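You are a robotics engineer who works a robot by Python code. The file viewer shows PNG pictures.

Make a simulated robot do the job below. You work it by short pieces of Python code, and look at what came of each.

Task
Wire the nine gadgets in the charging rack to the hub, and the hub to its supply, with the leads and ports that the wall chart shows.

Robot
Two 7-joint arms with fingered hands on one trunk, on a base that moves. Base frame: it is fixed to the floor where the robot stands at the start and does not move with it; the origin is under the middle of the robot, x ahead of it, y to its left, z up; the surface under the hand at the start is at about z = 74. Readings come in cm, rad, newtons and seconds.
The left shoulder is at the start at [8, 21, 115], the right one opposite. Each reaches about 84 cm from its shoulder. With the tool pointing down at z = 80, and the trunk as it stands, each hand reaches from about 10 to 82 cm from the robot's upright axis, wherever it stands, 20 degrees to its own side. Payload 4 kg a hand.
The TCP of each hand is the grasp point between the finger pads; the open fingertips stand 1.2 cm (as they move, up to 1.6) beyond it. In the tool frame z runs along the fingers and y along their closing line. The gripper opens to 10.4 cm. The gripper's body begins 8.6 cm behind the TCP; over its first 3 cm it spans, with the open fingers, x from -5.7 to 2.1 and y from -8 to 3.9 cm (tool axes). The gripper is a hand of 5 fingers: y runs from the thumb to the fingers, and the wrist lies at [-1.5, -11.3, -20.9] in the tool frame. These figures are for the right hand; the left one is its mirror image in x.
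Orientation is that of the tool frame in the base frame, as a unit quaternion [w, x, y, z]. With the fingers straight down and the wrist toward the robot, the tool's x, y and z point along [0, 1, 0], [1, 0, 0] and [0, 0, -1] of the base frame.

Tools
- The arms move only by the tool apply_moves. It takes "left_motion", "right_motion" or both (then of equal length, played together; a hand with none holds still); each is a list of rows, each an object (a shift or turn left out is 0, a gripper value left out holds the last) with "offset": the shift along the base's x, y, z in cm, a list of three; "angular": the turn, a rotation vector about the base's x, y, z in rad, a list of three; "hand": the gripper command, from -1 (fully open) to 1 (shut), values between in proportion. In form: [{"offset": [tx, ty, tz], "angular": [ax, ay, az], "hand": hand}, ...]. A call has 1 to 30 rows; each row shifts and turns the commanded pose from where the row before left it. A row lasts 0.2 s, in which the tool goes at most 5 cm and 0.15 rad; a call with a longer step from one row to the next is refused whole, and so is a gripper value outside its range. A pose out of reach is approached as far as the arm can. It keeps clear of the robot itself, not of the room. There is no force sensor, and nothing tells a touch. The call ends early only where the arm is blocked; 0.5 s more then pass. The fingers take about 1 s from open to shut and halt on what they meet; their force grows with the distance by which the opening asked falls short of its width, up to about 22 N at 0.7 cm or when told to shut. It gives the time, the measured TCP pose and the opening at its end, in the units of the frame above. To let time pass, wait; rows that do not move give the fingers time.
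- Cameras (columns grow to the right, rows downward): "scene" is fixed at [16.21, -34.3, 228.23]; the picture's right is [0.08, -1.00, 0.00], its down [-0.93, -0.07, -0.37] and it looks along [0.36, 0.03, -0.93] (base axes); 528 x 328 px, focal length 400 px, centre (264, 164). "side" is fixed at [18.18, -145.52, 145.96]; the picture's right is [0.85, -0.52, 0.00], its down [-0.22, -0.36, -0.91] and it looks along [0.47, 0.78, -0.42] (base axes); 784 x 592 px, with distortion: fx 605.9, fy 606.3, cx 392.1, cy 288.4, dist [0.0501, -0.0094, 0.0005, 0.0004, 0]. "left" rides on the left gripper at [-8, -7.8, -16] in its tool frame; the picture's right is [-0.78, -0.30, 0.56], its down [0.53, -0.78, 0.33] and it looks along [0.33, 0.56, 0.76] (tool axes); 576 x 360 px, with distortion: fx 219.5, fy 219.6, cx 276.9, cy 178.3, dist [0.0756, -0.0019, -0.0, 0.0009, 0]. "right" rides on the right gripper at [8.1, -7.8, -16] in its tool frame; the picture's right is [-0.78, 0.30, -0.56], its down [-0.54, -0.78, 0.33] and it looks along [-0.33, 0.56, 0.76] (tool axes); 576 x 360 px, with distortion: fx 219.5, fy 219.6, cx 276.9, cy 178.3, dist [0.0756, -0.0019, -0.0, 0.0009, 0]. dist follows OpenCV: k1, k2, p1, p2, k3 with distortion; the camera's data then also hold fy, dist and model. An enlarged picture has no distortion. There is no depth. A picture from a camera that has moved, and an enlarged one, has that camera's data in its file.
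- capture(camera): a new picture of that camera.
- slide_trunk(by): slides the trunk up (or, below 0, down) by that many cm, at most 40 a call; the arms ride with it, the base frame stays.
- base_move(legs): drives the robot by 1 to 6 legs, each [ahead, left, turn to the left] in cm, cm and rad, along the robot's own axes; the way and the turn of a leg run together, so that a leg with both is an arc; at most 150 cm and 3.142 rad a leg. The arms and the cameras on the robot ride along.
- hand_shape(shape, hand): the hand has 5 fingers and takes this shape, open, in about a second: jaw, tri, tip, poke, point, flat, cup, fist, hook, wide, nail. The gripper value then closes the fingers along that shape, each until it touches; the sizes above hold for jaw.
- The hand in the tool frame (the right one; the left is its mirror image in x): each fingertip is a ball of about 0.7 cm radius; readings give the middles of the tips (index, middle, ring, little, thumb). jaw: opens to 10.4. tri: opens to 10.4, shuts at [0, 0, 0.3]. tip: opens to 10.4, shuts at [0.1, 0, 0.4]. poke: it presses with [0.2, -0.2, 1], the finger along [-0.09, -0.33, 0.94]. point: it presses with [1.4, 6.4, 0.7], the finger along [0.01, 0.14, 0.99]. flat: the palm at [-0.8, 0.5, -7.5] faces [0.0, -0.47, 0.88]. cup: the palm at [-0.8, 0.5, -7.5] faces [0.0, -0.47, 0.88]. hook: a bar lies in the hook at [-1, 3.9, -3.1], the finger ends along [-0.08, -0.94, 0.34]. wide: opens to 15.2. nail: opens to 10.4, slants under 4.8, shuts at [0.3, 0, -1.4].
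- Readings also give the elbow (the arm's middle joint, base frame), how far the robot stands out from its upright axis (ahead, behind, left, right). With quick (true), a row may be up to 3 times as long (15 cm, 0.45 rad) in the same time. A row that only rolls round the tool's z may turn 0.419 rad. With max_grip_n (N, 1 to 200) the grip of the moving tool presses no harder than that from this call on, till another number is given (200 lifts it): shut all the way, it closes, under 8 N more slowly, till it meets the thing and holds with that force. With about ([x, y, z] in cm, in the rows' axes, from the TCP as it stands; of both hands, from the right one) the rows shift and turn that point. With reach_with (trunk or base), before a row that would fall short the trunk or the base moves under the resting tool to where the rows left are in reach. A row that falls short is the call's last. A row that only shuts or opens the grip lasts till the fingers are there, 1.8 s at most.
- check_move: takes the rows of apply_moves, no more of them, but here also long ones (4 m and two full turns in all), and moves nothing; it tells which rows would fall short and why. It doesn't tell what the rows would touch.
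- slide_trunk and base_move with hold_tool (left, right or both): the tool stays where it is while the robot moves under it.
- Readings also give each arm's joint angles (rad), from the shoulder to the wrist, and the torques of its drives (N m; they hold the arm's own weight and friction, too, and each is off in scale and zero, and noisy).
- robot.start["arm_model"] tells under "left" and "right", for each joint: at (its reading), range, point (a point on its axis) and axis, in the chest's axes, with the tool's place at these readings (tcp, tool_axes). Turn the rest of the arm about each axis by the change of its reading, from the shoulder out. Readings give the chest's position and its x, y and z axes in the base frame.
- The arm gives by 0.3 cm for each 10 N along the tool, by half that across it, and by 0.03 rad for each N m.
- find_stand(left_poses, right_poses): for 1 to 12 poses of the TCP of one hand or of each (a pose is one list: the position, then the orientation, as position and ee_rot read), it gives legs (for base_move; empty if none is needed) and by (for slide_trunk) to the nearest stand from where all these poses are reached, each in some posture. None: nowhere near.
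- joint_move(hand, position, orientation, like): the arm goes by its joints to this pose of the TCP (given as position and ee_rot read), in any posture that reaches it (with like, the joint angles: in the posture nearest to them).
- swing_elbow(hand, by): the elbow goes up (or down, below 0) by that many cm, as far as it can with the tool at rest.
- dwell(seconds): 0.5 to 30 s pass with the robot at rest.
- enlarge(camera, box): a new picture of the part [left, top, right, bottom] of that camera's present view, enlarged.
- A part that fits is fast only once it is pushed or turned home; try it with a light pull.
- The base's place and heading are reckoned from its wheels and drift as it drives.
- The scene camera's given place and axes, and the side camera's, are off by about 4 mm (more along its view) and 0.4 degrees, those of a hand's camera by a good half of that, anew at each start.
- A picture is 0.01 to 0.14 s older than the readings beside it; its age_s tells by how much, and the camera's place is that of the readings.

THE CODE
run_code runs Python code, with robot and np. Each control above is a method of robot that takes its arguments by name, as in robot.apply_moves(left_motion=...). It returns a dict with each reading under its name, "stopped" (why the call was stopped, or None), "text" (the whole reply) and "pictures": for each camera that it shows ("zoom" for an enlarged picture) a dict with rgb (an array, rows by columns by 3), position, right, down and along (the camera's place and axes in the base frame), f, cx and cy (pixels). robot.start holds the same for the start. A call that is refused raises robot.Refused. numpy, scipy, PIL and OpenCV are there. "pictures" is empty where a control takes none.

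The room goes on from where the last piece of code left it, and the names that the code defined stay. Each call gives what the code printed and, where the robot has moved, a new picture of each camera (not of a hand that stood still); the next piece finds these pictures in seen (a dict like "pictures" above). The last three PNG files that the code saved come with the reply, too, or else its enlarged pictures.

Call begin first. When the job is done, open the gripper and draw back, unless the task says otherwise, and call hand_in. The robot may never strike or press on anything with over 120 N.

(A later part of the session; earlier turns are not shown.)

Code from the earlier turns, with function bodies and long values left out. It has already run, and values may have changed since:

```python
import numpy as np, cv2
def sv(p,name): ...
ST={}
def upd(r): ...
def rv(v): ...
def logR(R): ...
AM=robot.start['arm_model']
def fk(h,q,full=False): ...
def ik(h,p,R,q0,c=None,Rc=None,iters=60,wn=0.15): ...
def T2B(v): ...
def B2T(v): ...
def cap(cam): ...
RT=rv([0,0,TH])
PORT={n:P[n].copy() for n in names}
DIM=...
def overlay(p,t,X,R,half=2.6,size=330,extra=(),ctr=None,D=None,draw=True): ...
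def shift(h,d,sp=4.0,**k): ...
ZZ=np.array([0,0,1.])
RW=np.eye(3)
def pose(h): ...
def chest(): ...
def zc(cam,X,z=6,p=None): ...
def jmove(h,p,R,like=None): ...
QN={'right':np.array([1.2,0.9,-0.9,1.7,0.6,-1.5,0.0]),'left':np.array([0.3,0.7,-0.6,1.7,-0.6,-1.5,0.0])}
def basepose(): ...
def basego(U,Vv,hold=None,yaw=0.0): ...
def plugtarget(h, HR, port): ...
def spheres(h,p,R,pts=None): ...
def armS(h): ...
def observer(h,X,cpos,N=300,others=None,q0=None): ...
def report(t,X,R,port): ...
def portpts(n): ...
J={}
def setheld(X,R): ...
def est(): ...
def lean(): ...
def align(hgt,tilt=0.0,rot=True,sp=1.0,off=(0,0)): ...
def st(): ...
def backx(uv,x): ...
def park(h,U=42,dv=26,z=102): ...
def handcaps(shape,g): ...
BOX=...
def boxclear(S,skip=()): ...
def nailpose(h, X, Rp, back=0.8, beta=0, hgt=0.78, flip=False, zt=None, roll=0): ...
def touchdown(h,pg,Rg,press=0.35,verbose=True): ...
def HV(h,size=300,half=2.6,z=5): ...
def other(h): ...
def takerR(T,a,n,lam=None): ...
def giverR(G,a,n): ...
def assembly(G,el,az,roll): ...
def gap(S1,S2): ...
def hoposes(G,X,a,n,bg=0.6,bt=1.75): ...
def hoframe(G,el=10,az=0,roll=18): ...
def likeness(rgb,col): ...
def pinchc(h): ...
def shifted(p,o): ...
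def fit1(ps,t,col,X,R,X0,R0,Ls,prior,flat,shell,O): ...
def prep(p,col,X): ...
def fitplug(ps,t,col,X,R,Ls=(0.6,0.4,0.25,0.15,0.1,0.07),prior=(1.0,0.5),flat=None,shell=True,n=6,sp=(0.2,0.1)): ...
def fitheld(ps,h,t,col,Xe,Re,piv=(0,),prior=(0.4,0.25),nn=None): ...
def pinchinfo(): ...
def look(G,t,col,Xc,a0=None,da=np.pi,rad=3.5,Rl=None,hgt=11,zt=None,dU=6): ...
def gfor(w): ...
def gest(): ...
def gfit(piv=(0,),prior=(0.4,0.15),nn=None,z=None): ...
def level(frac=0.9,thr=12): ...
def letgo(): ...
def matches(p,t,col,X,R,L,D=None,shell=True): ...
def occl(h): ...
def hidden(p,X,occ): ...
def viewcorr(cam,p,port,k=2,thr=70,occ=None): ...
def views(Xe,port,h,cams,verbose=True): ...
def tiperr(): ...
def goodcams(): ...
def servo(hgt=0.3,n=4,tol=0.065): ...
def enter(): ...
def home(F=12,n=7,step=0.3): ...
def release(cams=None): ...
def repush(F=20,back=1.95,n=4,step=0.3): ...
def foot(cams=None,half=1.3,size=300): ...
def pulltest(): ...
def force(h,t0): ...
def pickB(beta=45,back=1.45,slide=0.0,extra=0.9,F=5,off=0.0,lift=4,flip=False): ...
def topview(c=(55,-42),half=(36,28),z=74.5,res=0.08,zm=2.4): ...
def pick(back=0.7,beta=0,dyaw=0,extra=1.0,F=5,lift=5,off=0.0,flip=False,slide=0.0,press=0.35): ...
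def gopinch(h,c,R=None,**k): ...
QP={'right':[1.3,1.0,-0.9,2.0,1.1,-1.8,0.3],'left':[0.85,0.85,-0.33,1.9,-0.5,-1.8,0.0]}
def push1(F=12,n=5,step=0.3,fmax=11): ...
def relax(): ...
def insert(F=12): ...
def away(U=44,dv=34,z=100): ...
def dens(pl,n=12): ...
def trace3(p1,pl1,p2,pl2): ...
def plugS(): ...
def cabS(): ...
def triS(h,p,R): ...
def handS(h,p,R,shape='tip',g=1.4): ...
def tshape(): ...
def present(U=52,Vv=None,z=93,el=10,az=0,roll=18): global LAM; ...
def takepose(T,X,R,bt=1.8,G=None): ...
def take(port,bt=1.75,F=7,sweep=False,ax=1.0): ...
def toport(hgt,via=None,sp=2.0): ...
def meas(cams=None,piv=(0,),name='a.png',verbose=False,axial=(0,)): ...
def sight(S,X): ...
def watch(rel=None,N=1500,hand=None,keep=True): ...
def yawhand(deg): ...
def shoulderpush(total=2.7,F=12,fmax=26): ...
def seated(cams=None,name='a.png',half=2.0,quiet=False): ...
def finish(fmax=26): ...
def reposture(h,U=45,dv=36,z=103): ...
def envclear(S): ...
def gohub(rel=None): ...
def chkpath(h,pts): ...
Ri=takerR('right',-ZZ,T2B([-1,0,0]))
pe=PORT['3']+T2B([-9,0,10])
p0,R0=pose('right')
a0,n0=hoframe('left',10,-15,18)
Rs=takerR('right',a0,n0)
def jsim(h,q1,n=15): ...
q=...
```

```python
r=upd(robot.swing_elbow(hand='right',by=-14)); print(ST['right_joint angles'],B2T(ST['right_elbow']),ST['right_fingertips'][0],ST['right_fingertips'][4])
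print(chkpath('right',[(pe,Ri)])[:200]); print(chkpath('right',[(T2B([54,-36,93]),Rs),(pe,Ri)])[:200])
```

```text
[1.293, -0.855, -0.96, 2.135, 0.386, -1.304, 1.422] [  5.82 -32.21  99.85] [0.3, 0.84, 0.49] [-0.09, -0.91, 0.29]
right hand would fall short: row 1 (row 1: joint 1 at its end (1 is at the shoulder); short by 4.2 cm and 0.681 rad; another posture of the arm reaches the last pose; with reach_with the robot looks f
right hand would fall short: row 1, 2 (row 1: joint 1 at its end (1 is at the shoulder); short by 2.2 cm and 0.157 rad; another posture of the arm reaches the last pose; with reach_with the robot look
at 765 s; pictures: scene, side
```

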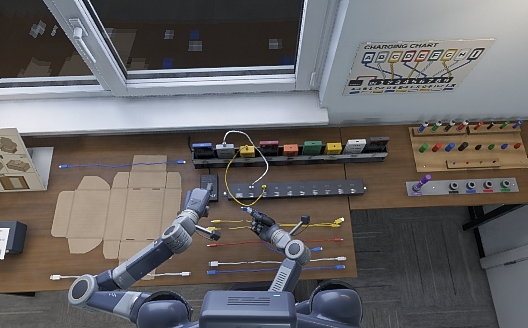

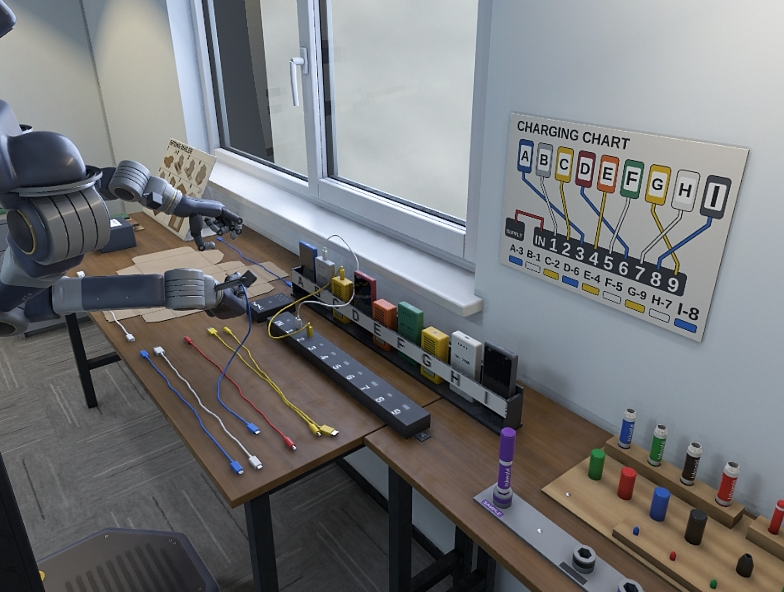

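```python
p0,R0=pose('right'); done=False
for tgt,Rt_ in((T2B([54,-36,95]),Rs),(T2B([56,-33,97]),R0),(T2B([52,-40,98]),Ri),(p0+T2B([3,0,0]),R0)):
  for seed in([1.3,0.4,-1.2,2.0,0.9,-1.5,1.5],[0.6,0.1,-0.6,2.0,0.8,-1.3,1.9]):
    q,e,m,pts=ik('right',tgt,Rt_,seed,wn=0.02); js=jsim('right',q); dev=np.linalg.norm(js[:,:3]-np.linspace(js[0,:3],js[-1,:3],len(js)),axis=1).max()
    if e>0.1 or q[1]<0.05 or dev>4: continue
    try: jmove('right',tgt,Rt_,like=q); done=True; print('moved',B2T(tgt),ST['right_joint angles']); break
    except robot.Refused as ex: print('refused',B2T(tgt),q,ex)
  if done: break
print(ST['right_fingertips'][0],ST['right_fingertips'][4],chkpath('right',[(pe,Ri)])[:100])
```

```text
refused [ 54. -36.  95.] [ 0.9   0.46 -1.06  1.8   1.11 -1.32  1.93] it found no way there; nothing moved
moved [ 56. -33.  97.] [1.693, -0.744, -1.443, 1.995, 0.239, -1.414, 1.649]
[0.3, 0.84, 0.49] [-0.09, -0.91, 0.29] right hand would fall short: row 1 (row 1: joint 1 at its end (1 is at the shoulder); short by 11.2
at 767 s; pictures: scene, right, side
```

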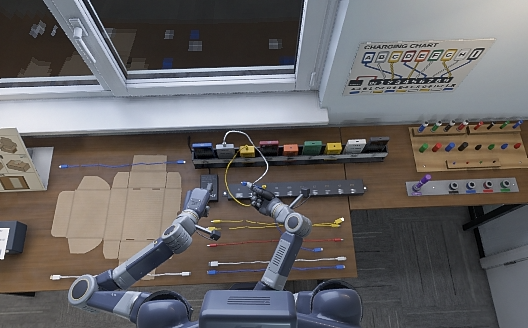

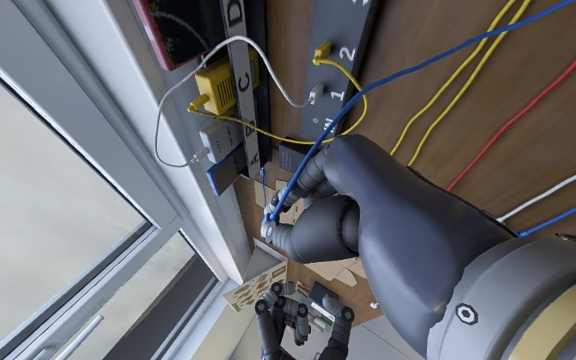

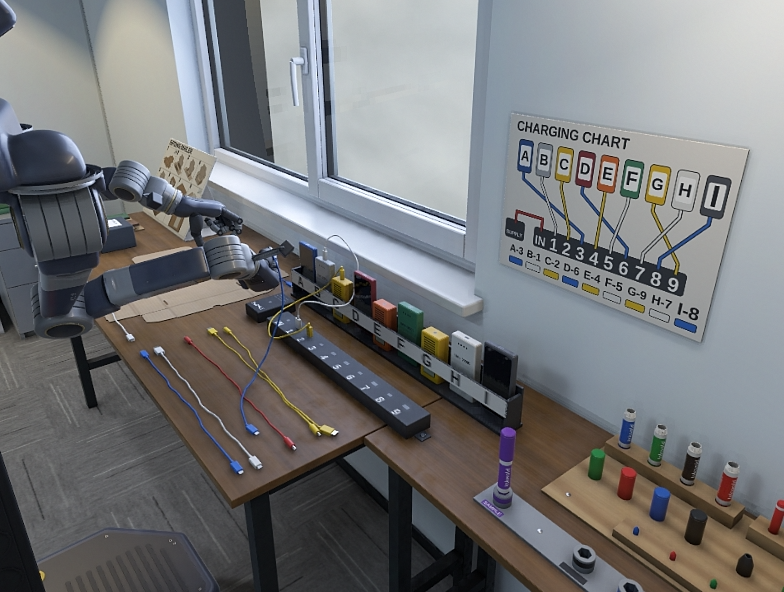

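```python
r=upd(robot.swing_elbow(hand='right',by=-14)); print(ST['right_joint angles'],B2T(ST['right_elbow'])); print([l for l in r['text'].split('\n') if not l.startswith(('left_','right_','chest','robot x','stands','trunk','time'))])
print(chkpath('right',[(pe,Ri)])[:120])
p0,R0=pose('right')
for tgt,Rt_ in((T2B([54,-42,96]),Ri),(T2B([56,-36,97]),Rs)):
    q,e,m,pts=ik('right',tgt,Rt_,[1.3,0.4,-1.2,2.0,0.9,-1.5,1.5],wn=0.02); print(q); print(jsim('right',q,5).round(0))
```

```text
[1.806, -0.215, -1.901, 1.993, 0.461, -1.225, 2.164] [ 13.74 -48.03  89.63]
['right hand out of reach, approached as far as the arm can: row 1']
right hand would fall short: row 1 (row 1: joint 1 at its end (1 is at the shoulder); short by 11.1 cm and 1.571 rad; an
[ 0.93  0.9  -1.31  2.01  0.75 -1.31  1.  ]
[[ 56. -33.  97.  14. -48.  90.]
 [ 52. -35.  91.  12. -56.  89.]
 [ 50. -39.  88.  15. -64.  91.]
 [ 51. -42.  90.  20. -71.  95.]
 [ 54. -42.  96.  27. -74. 100.]]
[ 0.82  0.56 -1.01  1.76  1.16 -1.31  1.98]
[[ 56. -33.  97.  14. -48.  90.]
 [ 53. -34.  91.  12. -54.  89.]
 [ 52. -36.  89.  14. -59.  89.]
 [ 54. -37.  91.  18. -64.  91.]
 [ 56. -36.  97.  23. -66.  93.]]
at 768 s; pictures: scene, side
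```

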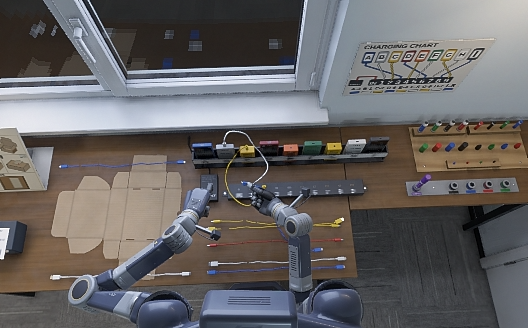

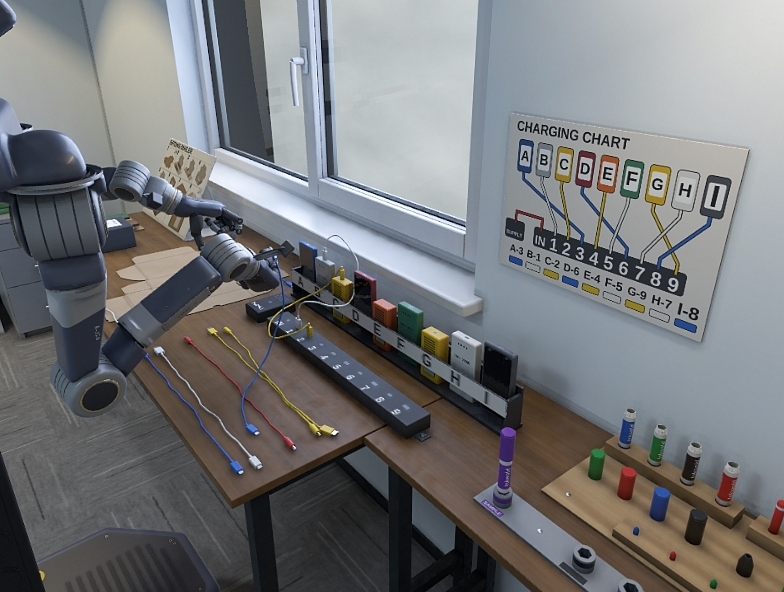

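```python
import inspect,time
names=[k for k,v in globals().items() if inspect.isfunction(v)]
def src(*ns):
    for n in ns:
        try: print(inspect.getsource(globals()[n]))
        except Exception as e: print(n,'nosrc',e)
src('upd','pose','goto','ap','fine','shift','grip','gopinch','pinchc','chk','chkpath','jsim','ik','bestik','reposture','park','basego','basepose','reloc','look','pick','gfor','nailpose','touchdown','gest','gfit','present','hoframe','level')
```

```text
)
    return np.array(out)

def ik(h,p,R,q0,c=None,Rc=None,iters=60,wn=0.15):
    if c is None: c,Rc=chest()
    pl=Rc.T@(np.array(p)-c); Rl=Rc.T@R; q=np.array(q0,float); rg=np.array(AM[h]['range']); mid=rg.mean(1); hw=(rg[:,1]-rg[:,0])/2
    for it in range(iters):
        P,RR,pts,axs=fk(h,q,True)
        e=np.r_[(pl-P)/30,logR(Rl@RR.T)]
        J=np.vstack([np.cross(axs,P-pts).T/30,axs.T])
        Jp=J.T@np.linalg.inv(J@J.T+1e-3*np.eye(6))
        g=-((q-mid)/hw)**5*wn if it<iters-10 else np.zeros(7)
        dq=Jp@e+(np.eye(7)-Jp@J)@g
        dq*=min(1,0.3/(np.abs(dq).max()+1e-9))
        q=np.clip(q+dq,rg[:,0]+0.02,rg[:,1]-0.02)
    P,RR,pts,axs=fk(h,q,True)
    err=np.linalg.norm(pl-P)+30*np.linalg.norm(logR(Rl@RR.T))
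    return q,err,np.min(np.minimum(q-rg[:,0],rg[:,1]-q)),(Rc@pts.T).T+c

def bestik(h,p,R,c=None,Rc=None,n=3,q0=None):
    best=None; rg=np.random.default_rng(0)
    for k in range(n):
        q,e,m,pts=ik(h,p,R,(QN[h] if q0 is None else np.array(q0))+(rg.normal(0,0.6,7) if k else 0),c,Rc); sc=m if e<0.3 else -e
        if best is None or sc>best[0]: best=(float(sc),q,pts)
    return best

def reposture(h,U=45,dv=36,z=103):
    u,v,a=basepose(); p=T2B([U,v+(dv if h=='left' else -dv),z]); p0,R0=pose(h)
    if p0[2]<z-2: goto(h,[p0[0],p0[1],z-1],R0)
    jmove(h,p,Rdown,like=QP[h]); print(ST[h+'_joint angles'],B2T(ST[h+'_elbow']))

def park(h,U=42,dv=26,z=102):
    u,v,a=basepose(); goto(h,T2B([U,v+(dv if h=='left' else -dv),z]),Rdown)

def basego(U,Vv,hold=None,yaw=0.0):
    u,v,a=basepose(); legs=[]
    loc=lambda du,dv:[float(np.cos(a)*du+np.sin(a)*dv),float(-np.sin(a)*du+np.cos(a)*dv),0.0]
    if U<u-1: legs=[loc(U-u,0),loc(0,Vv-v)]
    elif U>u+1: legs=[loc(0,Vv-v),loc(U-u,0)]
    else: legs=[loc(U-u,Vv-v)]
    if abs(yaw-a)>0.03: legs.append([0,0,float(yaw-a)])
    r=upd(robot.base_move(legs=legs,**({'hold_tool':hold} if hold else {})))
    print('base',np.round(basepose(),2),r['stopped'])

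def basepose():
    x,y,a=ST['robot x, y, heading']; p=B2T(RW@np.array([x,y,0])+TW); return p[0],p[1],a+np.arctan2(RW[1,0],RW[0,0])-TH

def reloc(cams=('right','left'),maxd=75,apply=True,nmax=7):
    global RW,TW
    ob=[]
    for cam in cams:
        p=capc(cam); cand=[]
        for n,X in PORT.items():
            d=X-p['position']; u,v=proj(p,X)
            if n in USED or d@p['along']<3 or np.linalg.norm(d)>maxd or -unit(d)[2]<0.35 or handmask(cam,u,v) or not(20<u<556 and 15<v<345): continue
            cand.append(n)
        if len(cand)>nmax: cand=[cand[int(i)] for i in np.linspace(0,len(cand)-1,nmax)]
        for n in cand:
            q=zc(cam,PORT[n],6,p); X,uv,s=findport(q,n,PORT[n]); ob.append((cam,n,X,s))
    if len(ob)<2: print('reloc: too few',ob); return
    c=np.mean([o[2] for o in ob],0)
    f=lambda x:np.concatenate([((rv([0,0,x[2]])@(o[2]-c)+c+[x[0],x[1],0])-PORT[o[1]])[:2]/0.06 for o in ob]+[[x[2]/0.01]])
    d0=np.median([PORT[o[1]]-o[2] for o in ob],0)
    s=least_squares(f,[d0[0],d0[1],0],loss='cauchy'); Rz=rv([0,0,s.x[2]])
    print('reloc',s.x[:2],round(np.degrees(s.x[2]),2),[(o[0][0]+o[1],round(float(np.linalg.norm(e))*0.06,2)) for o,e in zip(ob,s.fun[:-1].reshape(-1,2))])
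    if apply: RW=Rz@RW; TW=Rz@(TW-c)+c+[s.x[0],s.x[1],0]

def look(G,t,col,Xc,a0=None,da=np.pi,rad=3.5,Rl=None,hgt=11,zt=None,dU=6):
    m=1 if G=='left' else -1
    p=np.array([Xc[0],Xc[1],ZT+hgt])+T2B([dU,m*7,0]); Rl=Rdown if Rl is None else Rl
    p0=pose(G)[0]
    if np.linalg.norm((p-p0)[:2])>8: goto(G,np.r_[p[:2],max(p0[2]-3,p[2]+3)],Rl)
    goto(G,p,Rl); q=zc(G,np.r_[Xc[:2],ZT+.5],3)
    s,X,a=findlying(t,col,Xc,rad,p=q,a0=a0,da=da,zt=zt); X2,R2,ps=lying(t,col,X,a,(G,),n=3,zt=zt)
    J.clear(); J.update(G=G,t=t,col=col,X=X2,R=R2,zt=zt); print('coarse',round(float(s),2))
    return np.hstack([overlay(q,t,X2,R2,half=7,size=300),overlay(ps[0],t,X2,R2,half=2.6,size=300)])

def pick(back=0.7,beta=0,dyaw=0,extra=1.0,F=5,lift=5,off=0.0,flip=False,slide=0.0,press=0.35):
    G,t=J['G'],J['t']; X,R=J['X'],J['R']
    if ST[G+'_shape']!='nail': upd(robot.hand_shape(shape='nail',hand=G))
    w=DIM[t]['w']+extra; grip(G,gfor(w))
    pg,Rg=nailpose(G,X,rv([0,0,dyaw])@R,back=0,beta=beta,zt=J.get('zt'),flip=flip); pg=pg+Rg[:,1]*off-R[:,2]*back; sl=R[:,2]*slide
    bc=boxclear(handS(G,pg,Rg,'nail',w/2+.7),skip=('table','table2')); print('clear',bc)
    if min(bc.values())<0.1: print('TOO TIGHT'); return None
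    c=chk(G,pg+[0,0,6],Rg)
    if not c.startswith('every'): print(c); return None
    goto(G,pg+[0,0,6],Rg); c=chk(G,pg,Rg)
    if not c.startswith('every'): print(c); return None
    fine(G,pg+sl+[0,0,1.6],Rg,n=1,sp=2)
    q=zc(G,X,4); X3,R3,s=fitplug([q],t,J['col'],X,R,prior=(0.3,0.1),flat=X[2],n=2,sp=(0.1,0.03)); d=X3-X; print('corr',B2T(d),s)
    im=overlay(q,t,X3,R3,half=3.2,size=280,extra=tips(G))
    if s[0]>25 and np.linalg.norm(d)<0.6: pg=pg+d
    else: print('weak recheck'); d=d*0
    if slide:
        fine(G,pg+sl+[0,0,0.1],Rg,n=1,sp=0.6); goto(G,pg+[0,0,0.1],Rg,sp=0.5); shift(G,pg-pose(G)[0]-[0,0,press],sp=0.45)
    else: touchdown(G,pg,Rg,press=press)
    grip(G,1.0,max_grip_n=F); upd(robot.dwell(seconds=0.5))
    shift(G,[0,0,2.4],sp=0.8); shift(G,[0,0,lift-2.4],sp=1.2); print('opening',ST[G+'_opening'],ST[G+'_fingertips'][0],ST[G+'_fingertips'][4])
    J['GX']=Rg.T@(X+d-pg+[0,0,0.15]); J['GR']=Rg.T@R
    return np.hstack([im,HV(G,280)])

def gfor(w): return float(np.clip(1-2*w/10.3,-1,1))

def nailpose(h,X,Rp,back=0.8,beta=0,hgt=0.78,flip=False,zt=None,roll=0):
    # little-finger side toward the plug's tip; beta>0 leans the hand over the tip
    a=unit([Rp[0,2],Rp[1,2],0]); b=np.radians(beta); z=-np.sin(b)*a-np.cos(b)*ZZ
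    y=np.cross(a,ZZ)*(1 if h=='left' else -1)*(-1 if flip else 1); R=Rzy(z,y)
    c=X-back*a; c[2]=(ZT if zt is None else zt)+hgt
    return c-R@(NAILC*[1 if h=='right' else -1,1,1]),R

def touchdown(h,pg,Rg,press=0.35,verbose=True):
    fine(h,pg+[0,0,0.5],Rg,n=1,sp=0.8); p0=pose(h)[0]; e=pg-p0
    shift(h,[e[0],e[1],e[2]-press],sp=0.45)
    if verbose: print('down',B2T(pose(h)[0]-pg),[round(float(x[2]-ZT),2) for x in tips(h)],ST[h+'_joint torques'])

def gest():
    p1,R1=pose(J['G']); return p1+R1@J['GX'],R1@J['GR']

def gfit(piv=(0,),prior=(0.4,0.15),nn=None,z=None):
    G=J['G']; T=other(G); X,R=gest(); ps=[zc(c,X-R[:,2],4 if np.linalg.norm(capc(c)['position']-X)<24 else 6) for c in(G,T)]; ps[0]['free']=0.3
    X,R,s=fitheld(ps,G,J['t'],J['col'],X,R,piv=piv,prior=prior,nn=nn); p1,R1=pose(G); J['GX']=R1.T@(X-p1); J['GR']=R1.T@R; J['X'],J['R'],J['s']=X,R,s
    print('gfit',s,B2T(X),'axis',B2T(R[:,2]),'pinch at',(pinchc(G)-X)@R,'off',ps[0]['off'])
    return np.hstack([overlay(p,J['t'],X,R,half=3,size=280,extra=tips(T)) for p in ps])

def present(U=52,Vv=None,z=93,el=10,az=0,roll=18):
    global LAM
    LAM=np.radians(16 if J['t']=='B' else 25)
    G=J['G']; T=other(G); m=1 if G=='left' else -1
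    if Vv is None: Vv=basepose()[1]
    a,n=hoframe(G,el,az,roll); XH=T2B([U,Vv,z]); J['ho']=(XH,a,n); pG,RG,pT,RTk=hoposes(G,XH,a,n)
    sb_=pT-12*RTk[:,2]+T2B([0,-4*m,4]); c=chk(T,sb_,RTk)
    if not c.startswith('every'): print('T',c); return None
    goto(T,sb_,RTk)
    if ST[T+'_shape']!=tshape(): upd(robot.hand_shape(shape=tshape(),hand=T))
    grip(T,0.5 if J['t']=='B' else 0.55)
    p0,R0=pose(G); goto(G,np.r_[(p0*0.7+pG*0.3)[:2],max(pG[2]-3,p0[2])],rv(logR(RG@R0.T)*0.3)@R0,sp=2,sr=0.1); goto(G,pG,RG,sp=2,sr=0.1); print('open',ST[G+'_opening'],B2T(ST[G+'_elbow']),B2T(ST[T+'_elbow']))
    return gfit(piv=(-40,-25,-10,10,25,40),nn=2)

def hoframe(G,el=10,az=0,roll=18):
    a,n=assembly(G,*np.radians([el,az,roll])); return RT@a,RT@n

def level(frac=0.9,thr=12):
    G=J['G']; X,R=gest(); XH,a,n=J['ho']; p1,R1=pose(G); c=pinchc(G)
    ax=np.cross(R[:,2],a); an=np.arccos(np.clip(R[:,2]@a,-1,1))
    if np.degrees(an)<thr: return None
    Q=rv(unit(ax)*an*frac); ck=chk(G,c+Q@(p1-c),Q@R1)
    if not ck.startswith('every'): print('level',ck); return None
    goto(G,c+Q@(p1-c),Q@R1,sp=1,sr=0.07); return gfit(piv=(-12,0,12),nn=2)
at 768 s; pictures: none, as the robot has not moved
```

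```python
print(AM['right']['range']); print(QP, QN); print(DIM); print(BOX)
for h in('left','right'):
    p,R=pose(h); print(h,B2T(p),ST[h+'_joint angles'],B2T(ST[h+'_elbow']),ST[h+'_opening']); print((RT.T@R).round(2))
print(basepose(),chest()[0])
sv(cap('side'),'a.png'); sv(topview(),'b.png')
```

```text
[[-1.8675, 1.8675], [-1.15192, 2.16421], [-2.56563, 2.56563], [0.03491, 2.56563], [-2.86234, 2.86234], [-2.00713, 2.00713], [-3.00197, 3.00197]]
{'right': [1.3, 1.0, -0.9, 2.0, 1.1, -1.8, 0.3], 'left': [0.85, 0.85, -0.33, 1.9, -0.5, -1.8, 0.0]} {'right': array([ 1.2,  0.9, -0.9,  1.7,  0.6, -1.5,  0. ]), 'left': array([ 0.3,  0.7, -0.6,  1.7, -0.6, -1.5,  0. ])}
{'A': {'w': 1.6, 't': 0.8, 'l': 2.6, 'sw': 1.2, 'st': 0.45, 'sl': 0.9, 'r': 0.13}, 'C': {'w': 1.22, 't': 0.7, 'l': 2.45, 'sw': 0.84, 'st': 0.26, 'sl': 0.65, 'r': 0.15}, 'B': {'w': 1.1, 't': 1.1, 'l': 2.62, 'sw': 0.54, 'st': 0.52, 'sl': 0.92, 'r': 0.15}}
{'rack': ([72, -89, 74], [77.3, -10.45, 82]), 'sill': ([84.3, -66, 85.3], [120, 120, 88]), 'wall': ([88.7, -200, 0], [120, 200, 86]), 'wall2': ([88.7, -200, 0], [120, -62, 200]), 'hub': ([57.9, -78, 74], [63.5, -24.1, 77.35]), 'sup': ([57.2, -20, 74], [67.8, -13.3, 77.35]), 'table': ([27, -72.5, 70], [90, 100, 74.08]), 'table2': ([51, -200, 70], [90, -72.5, 74.08]), 'marker': ([55, -101, 74], [64, -92, 88]), 'A': ([np.float64(74.81418872332073), np.float64(-19.114138467979767), 75], [np.float64(75.91418872332072), np.float64(-11.914138467979766), np.float64(89.79980866442156)]), 'B': ([np.float64(74.31915617426816), np.float64(-27.291732627259183), 75], [np.float64(75.91915617426815), np.float64(-20.69173262725918), np.float64(88.17319866926769)]), 'C': ([np.float64(73.3067601387444), np.float64(-35.167171592997065), 75], [np.float64(75.90676013874439), np.float64(-29.767171592997062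), np.float64(85.7728640555977)]), 'D': ([np.float64(74.83544269012623), np.float64(-44.54460503349235), 75], [np.float64(75.93544269012622), np.float64(-37.34460503349235), np.float64(89.73676208286709)]), 'E': ([np.float64(73.31707838129307), np.float64(-52.124717102306455), 75], [np.float64(75.91707838129307), np.float64(-46.72471710230645), np.float64(85.72280207695917)]), 'F': ([np.float64(74.29821648728786), np.float64(-61.22938797604391), 75], [np.float64(75.89821648728785), np.float64(-54.629387976043915), np.float64(88.12958742060812)]), 'G': ([np.float64(73.33490170008473), np.float64(-69.09855196790193), 75], [np.float64(75.93490170008472), np.float64(-63.69855196790192), np.float64(85.69221156823541)]), 'H': ([np.float64(74.31488094411297), np.float64(-78.1995001443167), 75], [np.float64(75.91488094411297), np.float64(-71.5995001443167), np.float64(88.10385791652263)]), 'I': ([np.float64(74.78222510947182), np.float64(-87.00617143248932), 75], [np.float64(75.88222510947182), np.float64(-79.80617143248934), np.float64(89.72090571091414)]), 'rackback': ([76, -89, 74], [77.3, -10.45, 84.7])}
left [ 51.38 -19.54  96.14] [1.185, 1.105, -1.691, 2.234, 0.471, -1.03, 0.916] [ 22.08  13.47 105.61] 3.62
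[[ 0.26  0.92  0.28]
 [ 0.96 -0.22 -0.16]
 [-0.08  0.31 -0.95]]
right [ 56.   -33.13  97.02] [1.806, -0.215, -1.901, 1.993, 0.461, -1.225, 2.164] [ 13.74 -48.03  89.63] 0.01
[[ 0.76  0.26  0.59]
 [-0.6  -0.05  0.8 ]
 [ 0.24 -0.96  0.12]]
(np.float64(6.294255147508363), np.float64(-33.42524450843321), np.float64(0.01930008583651595)) [ 10.01 -32.42 119.  ]
at 768 s; pictures: a.png, b.png
```

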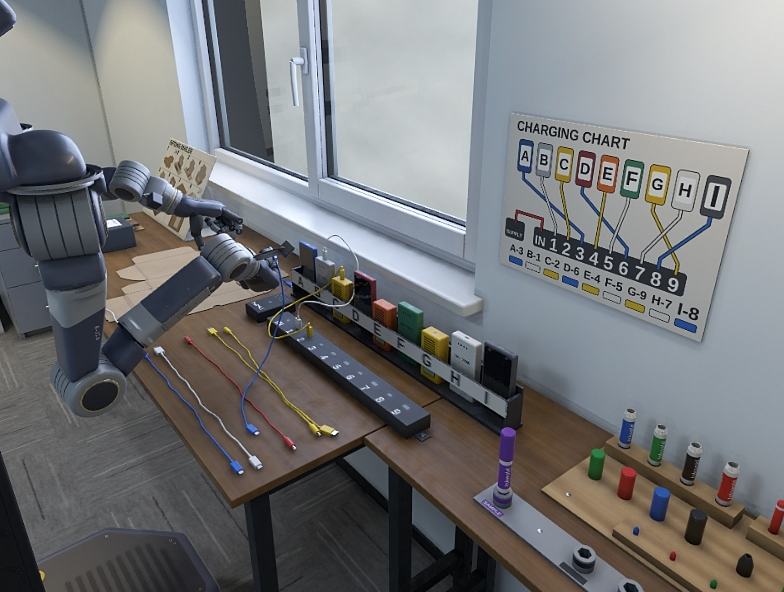

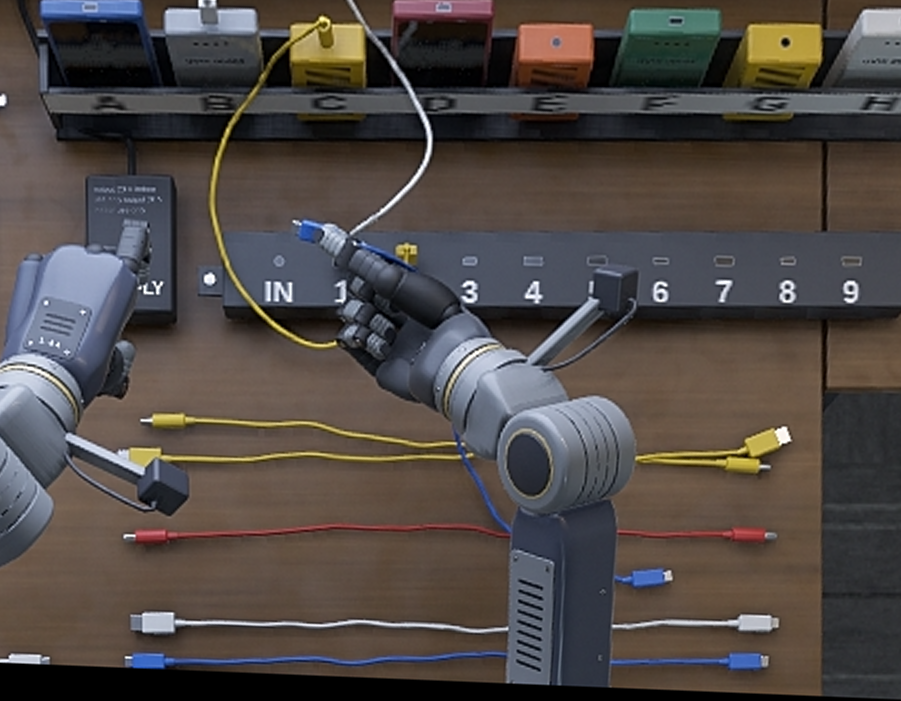

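```python
h='right'
print(ST['right_fingertips'],ST['right_opening'],ST['right_shape'])
X,R=est(); pinchinfo()
sv(np.hstack([overlay(zc(c,X,4),'C',X,R,half=3,size=320) for c in('right','left','scene')]),'a.png')
Ri=takerR('right',-ZZ,T2B([-1,0,0]))
for tgt in([54,-42,98],[56,-40,100],[52,-40,100]):
    q,e,m,pts=ik('right',T2B(tgt),Ri,[0.93,0.9,-1.31,2.01,0.75,-1.31,1.0]); print(tgt,q.round(2),round(e,2),round(m,2))
    print(jsim('right',q,8).round(1))
```

```text
[[0.3, 0.84, 0.49], [-0.77, -0.19, -5.91], [-2.51, -0.44, -6.54], [-3.72, -0.63, -7.05], [-0.09, -0.91, 0.29]] 0.01 tip
tips tool [0.3, 0.84, 0.49] [-0.09, -0.91, 0.29] in plug [-0.33 -0.93 -1.81] [ 0.12  0.82 -1.81]
[54, -42, 98] [ 0.93  1.06 -1.35  2.02  0.85 -1.27  1.1 ] 0.0 0.55
[[ 55.9 -32.9  97.1  13.7 -48.1  89.6]
 [ 53.1 -34.1  92.7  12.4 -53.4  89. ]
 [ 51.1 -36.2  89.8  12.5 -59.   89.4]
 [ 50.2 -38.7  88.5  13.9 -64.2  90.8]
 [ 50.3 -40.9  88.8  16.5 -68.9  93. ]
 [ 51.3 -42.5  90.6  20.1 -72.5  96. ]
 [ 52.7 -42.9  93.7  24.3 -74.8  99.7]
 [ 54.  -42.   98.   28.7 -75.8 104.1]]
[56, -40, 100] [ 0.81  1.16 -1.3   1.94  0.89 -1.28  1.16] 0.0 0.62
[[ 55.9 -32.9  97.1  13.7 -48.1  89.6]
 [ 52.8 -34.   91.9  12.4 -53.9  89. ]
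 [ 50.8 -36.2  88.6  12.7 -59.8  89.6]
 [ 50.2 -38.9  87.2  14.7 -65.3  91.2]
 [ 50.9 -41.2  87.8  18.  -69.9  93.8]
 [ 52.5 -42.5  90.3  22.4 -73.2  97.3]
 [ 54.5 -42.1  94.5  27.2 -74.9 101.6]
 [ 56.  -40.  100.   32.1 -74.9 106.6]]
[52, -40, 100] [ 0.88  1.16 -1.35  2.09  0.88 -1.31  1.25] 0.0 0.47
[[ 55.9 -32.9  97.1  13.7 -48.1  89.6]
 [ 52.8 -34.2  92.7  12.4 -53.9  89. ]
 [ 50.6 -36.3  90.1  12.6 -59.9  89.6]
 [ 49.6 -38.7  89.1  14.4 -65.5  91.2]
 [ 49.7 -40.7  89.9  17.4 -70.2  93.9]
 [ 50.4 -41.7  92.1  21.5 -73.7  97.5]
 [ 51.4 -41.6  95.6  26.  -75.7 101.8]
 [ 52.  -40.  100.   30.7 -76.1 106.8]]
at 768 s; pictures: a.png
```

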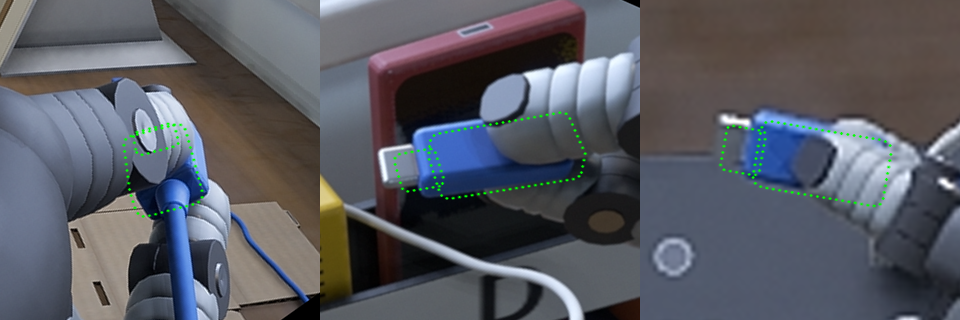

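```python
def jsteps(h,q1,n=4,dz=0,test=False):
    q0=np.array(ST[h+'_joint angles']); c,Rc=chest(); out=[]
    for f in np.linspace(0,1,n+1)[1:]:
        q=q0*(1-f)+np.array(q1)*f; P_,RR,pts,_=fk(h,q,True); p=c+Rc@P_; R=Rc@RR
        S=handS(h,p,R); low=(S[0][:,2]-S[1]).min()
        print(round(f,2),B2T(p),'low',round(low,1),boxclear(S),'gapother',round(gap(S,handS(other(h),*pose(other(h)))),1))
        if not test:
            try: jmove(h,p,R,like=q); print('   ->',ST[h+'_joint angles'])
            except robot.Refused as e: print('refused',e); return False
    return True
upd(robot.slide_trunk(by=4))
q1,e,m,pts=ik('right',T2B([53,-42,100]),Ri,[0.93,0.9,-1.31,2.01,0.75,-1.31,1.0]); print(q1,e,m)
jsteps('right',q1,5,test=True)
```

```text
[ 0.98  0.97 -1.39  2.05  0.78 -1.27  1.07] 2.5407396984010197e-14 0.5156497616482767
0.2 [ 52.28 -34.54  95.63] low 91.5 {'hub': 15.03, 'table': 17.38, 'C': 20.99, 'rack': 21.04} gapother 12.9
0.4 [ 50.21 -37.47  92.85] low 89.9 {'hub': 13.98, 'table': 15.8, 'rack': 21.08, 'E': 21.66} gapother 16.7
0.6 [ 49.97 -40.41  92.78] low 91.0 {'hub': 15.01, 'table': 16.89, 'E': 20.65, 'rack': 20.82} gapother 19.8
0.8 [ 51.2  -42.21  95.27] low 94.0 {'hub': 17.45, 'table': 19.91, 'D': 20.01, 'E': 20.38} gapother 19.6
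1.0 [ 53. -42. 100.] low 99.0 {'D': 21.13, 'hub': 21.93, 'E': 22.9, 'C': 23.68} gapother 16.2
at 770 s; pictures: scene, right, left, side
```

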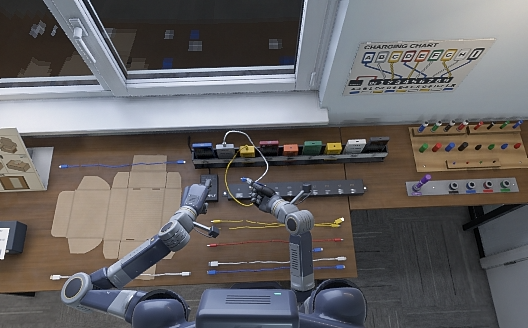

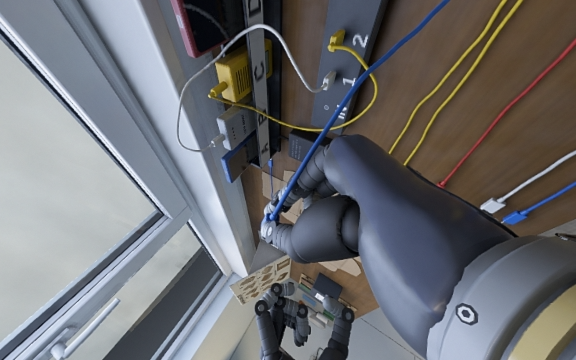

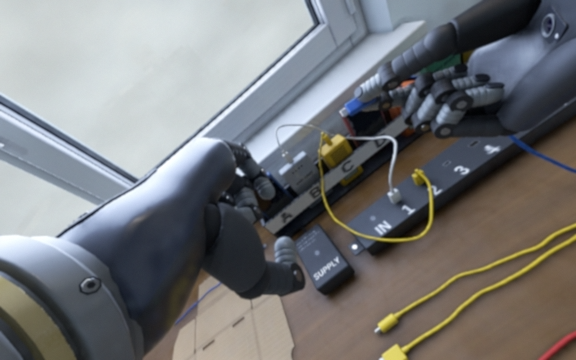

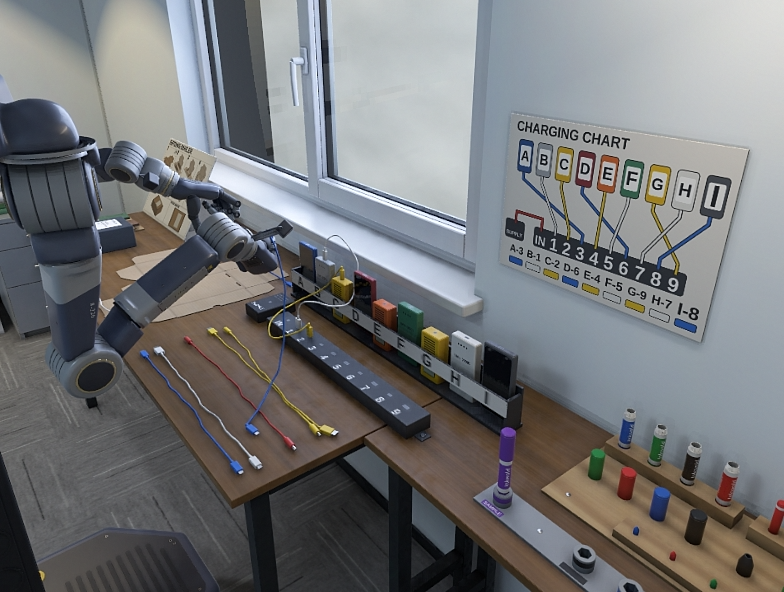

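```python
ok=jsteps('right',q1,5); print(ok,ST['right_joint angles'],B2T(ST['right_elbow']),ST['right_opening'],chest()[0])
```

```text
0.2 [ 52.28 -34.54  95.63] low 91.5 {'hub': 15.03, 'table': 17.38, 'C': 20.99, 'rack': 21.04} gapother 12.9
   -> [1.609, 0.033, -1.78, 2.011, 0.52, -1.229, 1.96]
0.4 [ 50.21 -37.47  92.85] low 89.9 {'hub': 13.98, 'table': 15.8, 'rack': 21.08, 'E': 21.66} gapother 16.8
   -> [1.487, 0.232, -1.698, 2.018, 0.574, -1.262, 1.709]
0.6 [ 49.97 -40.41  92.78] low 91.0 {'hub': 15.01, 'table': 16.89, 'E': 20.65, 'rack': 20.82} gapother 19.7
   -> [1.311, 0.447, -1.569, 2.03, 0.634, -1.288, 1.466]
0.8 [ 51.2  -42.21  95.27] low 94.0 {'hub': 17.45, 'table': 19.91, 'D': 20.01, 'E': 20.38} gapother 19.4
   -> [1.136, 0.674, -1.461, 2.046, 0.682, -1.3, 1.251]
1.0 [ 53. -42. 100.] low 99.0 {'D': 21.13, 'hub': 21.93, 'E': 22.9, 'C': 23.68} gapother 16.0
   -> [0.956, 0.918, -1.349, 2.058, 0.75, -1.316, 1.033]
True [0.956, 0.918, -1.349, 2.058, 0.75, -1.316, 1.033] [ 26.34 -74.54 104.28] 0.01 [ 10.   -32.44 123.08]
at 777 s; pictures: scene, right, side
```

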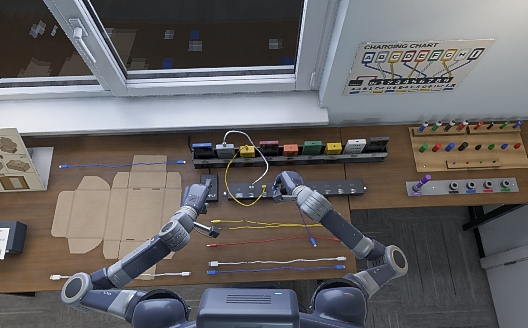

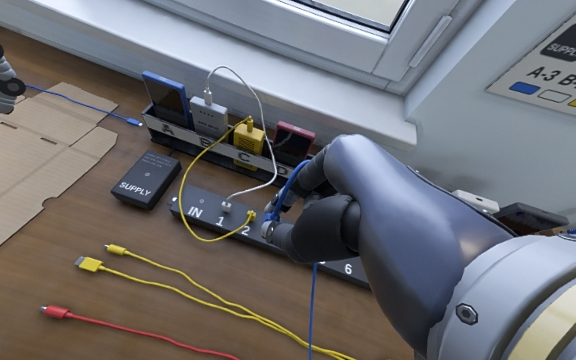

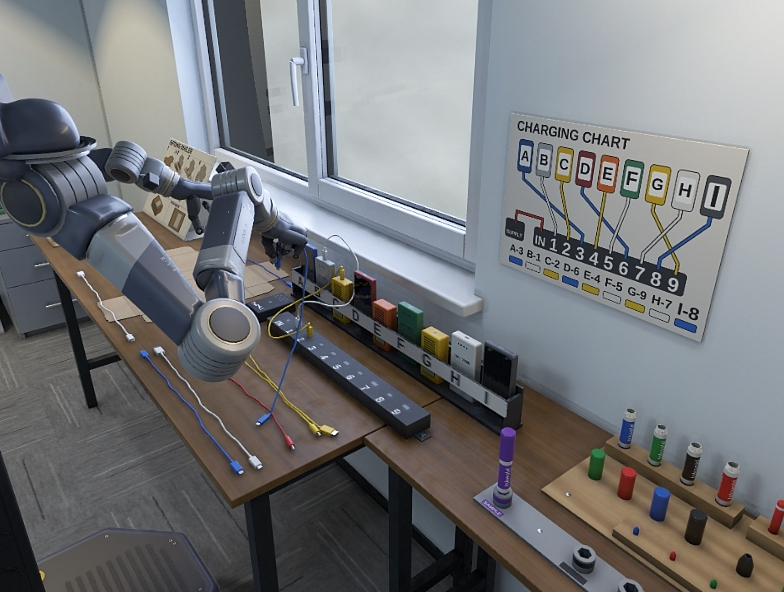

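```python
def gohub(rel=None,let=True):
    m=1 if J['h']=='right' else -1
    if let: letgo()
    if toport(4,via=[-9,0,3]) and toport(1.8,via=[-5,0,0]):
        watch(rel=rel or [-25,20*m,14]); toport(1.6,sp=1); a=meas(piv=(-12,0,12),verbose=True); pinchinfo()
upd(robot.slide_trunk(by=-4))
gohub(let=False)
```

```text
watch cam at [-22.64  20.07  16.05] [17.48  6.17 95.31]
  right [('E', [-0.07, 0.01, -0.11], 200), ('D', [-0.05, -0.04, -0.12], 111)]
  left [('3', [0.03, -0.09, 0.15], 180), ('4', [0.01, -0.07, 0.13], 148), ('5', [-0.02, -0.09, 0.13], 143)]
[21. 69. 64. 10.] [] lean 25.2 tip-port [0.26 0.09 1.51] tilt(U,V) [1.6 2.7] yaw 14.5
tips tool [0.23, 0.67, 0.43] [-0.09, -0.91, 0.29] in plug [-0.01 -0.75 -1.87] [-0.05  0.87 -1.9 ]
at 786 s; pictures: scene, right, left, side, a.png
```

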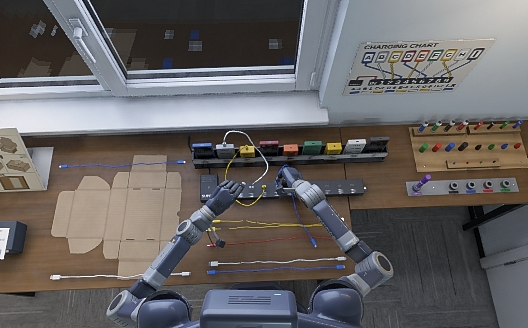

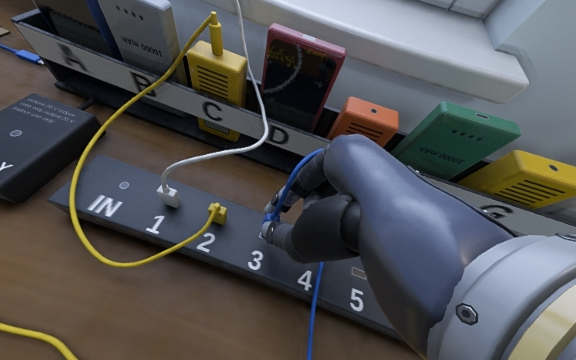

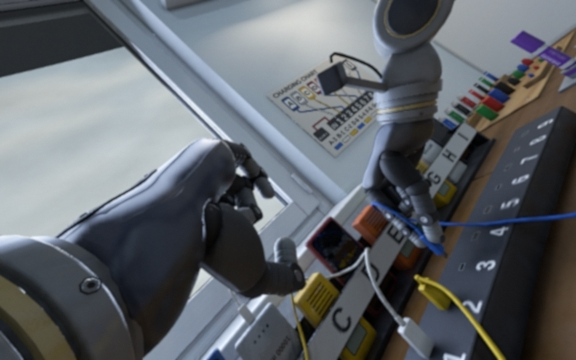

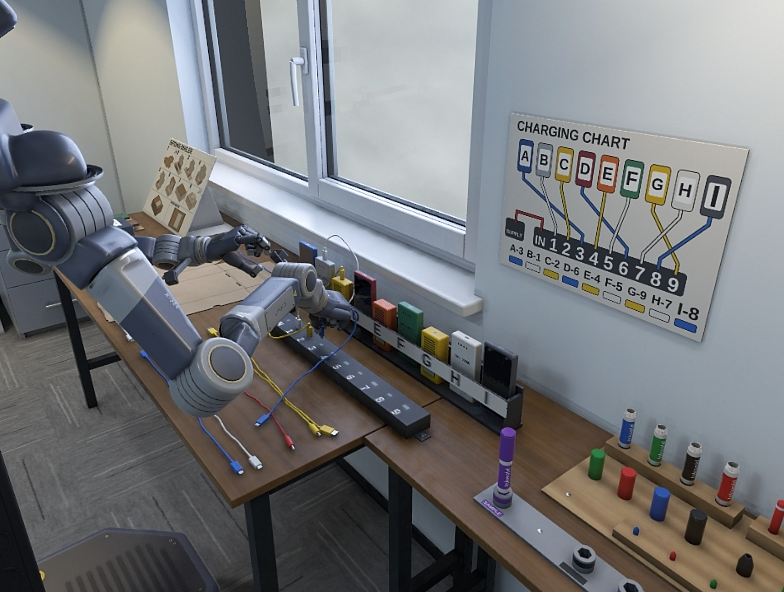

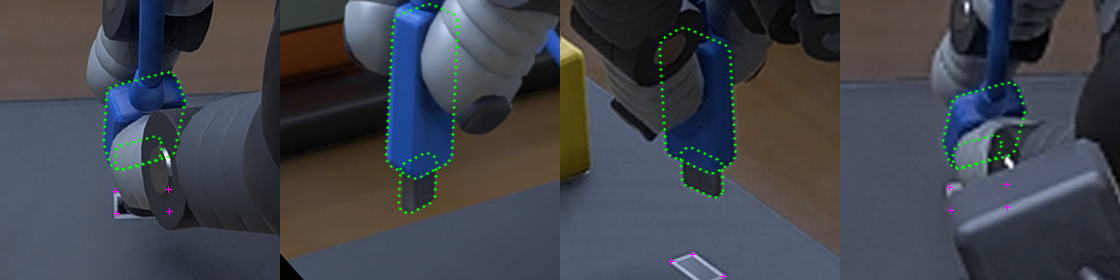

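```python
ok=insert(F=12)
```

```text
[19. 73. 60.  4.] [] lean 22.3 tip-port [-0.07 -0.13  0.22] tilt(U,V) [-0.4 -0.3] yaw 3.6
[23. 70. 49.  8.] [] lean 22.4 tip-port [-0.07  0.06  0.28] tilt(U,V) [-2.8  1.7] yaw 0.6
[20. 73. 52.  6.] [] lean 21.7 tip-port [ 0.05 -0.13  0.32] tilt(U,V) [ 3. -2.] yaw -1.6
[21. 73. 57.  6.] [] lean 22.6 tip-port [0.03 0.14 0.31] tilt(U,V) [-1.   0.8] yaw 0.3
insert False
at 790 s; pictures: scene, right, side, a.png
```

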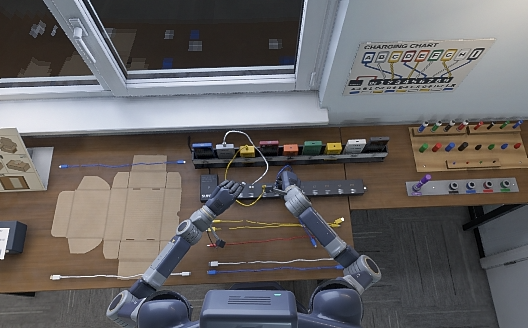

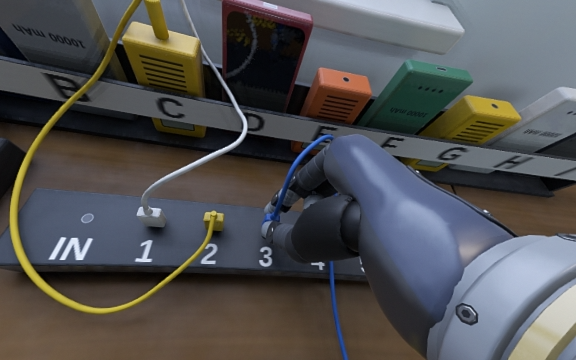

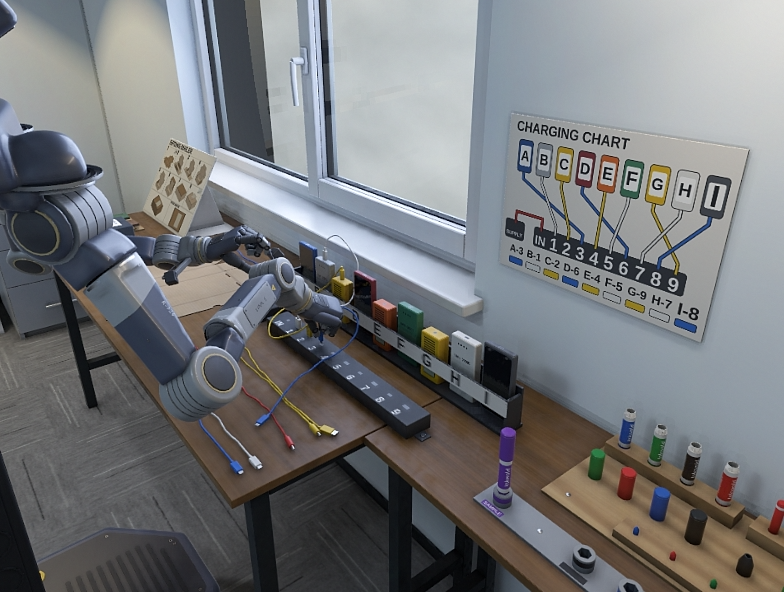

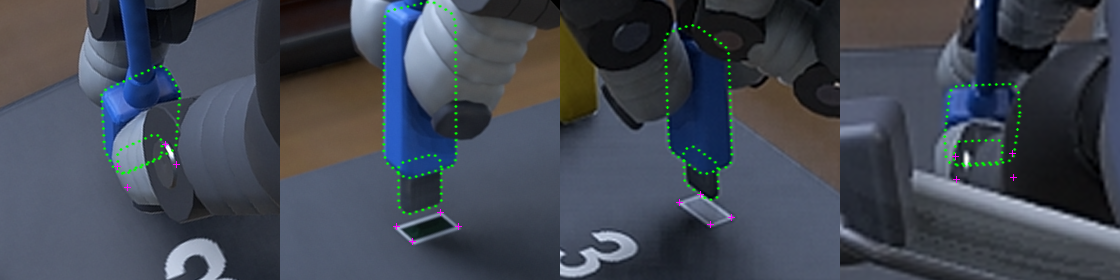

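```python
def servo(hgt=0.3,n=5,tol=0.065):
    h=J['h']
    for i in range(n):
        e,tl=tiperr(); R=J['R']; x=B2T(R[:,0]); yaw=0 if J['t']=='B' else np.degrees(np.arctan(-x[0]/x[1]))
        if np.abs(e[:2]).max()<tol and e[2]<hgt+0.2 and np.abs(tl).max()<3.5 and abs(yaw)<4: return True
        if J['s'].sum()<45: print('weak fit'); return False
        if np.abs(tl).max()>3.2 or abs(yaw)>3.5 or e[2]>hgt+0.5 or np.abs(e[:2]).max()>0.4: align(hgt,rot=np.abs(tl).max()>1.5 or abs(yaw)>2)
        else: shift(h,T2B([-e[0]*0.7,-e[1]*0.7,(hgt-e[2])*0.7]),sp=0.2)
        J['im']=meas(J['cams'])
    e,tl=tiperr(); return bool(np.abs(e[:2]).max()<tol*1.5)
J['cams']=('right','left','side')
meas(J['cams']); ok=insert(F=12)
```

```text
[21. 72. 57.] [] lean 22.6 tip-port [0.03 0.14 0.32] tilt(U,V) [-1.1  1. ] yaw -0.0
[22. 71. 59.] [] lean 22.6 tip-port [0.   0.13 0.32] tilt(U,V) [-0.8  0.8] yaw -0.6
[23. 70. 47.] [] lean 22.6 tip-port [-0.06  0.04  0.28] tilt(U,V) [-2.6  1.8] yaw 1.7
[22. 53. 37.] [] lean 22.7 tip-port [-0.    0.01 -0.14] tilt(U,V) [0.4 0.8] yaw 0.3
[22. 51. 32.] [] lean 22.9 tip-port [-0.03  0.03 -0.21] tilt(U,V) [-2.6  0.7] yaw -0.7
   gap 0.44 f [ 2.3  0.5 -8.2] pinch [-0.06  0.06 -1.76]
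[24. 47. 26.] [] lean 23.1 tip-port [-0.04  0.02 -0.37] tilt(U,V) [-3.7  2.6] yaw -0.9
   gap 0.28 f [  2.9   1.1 -12. ] pinch [-0.   -0.02 -1.6 ]
seated: gap 0.28 [31. 48. 56.] tip-port [ 0.   -0.01 -0.37] tilt(U,V) [2.9 1.3] yaw -1.5
   push [(7, 0.22, [-5.0, 10.0]), (12, 0.14, [-4.0, 10.0]), (15, -0.03, [-1.0, 5.0]), (12, -0.06, [-0.0, 2.0]), (10, -0.06, [0.0, 3.0]), (14, -0.07, [-0.0, 3.0]), (12, -0.06, [1.0, 4.0]), (14, -0.05, [2.0, 3.0])] pinch z 1.35
seated: gap 0.02 [36. 60. 39.] tip-port [-0.03  0.05 -0.62] tilt(U,V) [-1.1  7.3] yaw -3.7
insert True
at 815 s; pictures: scene, right, side, a.png
```

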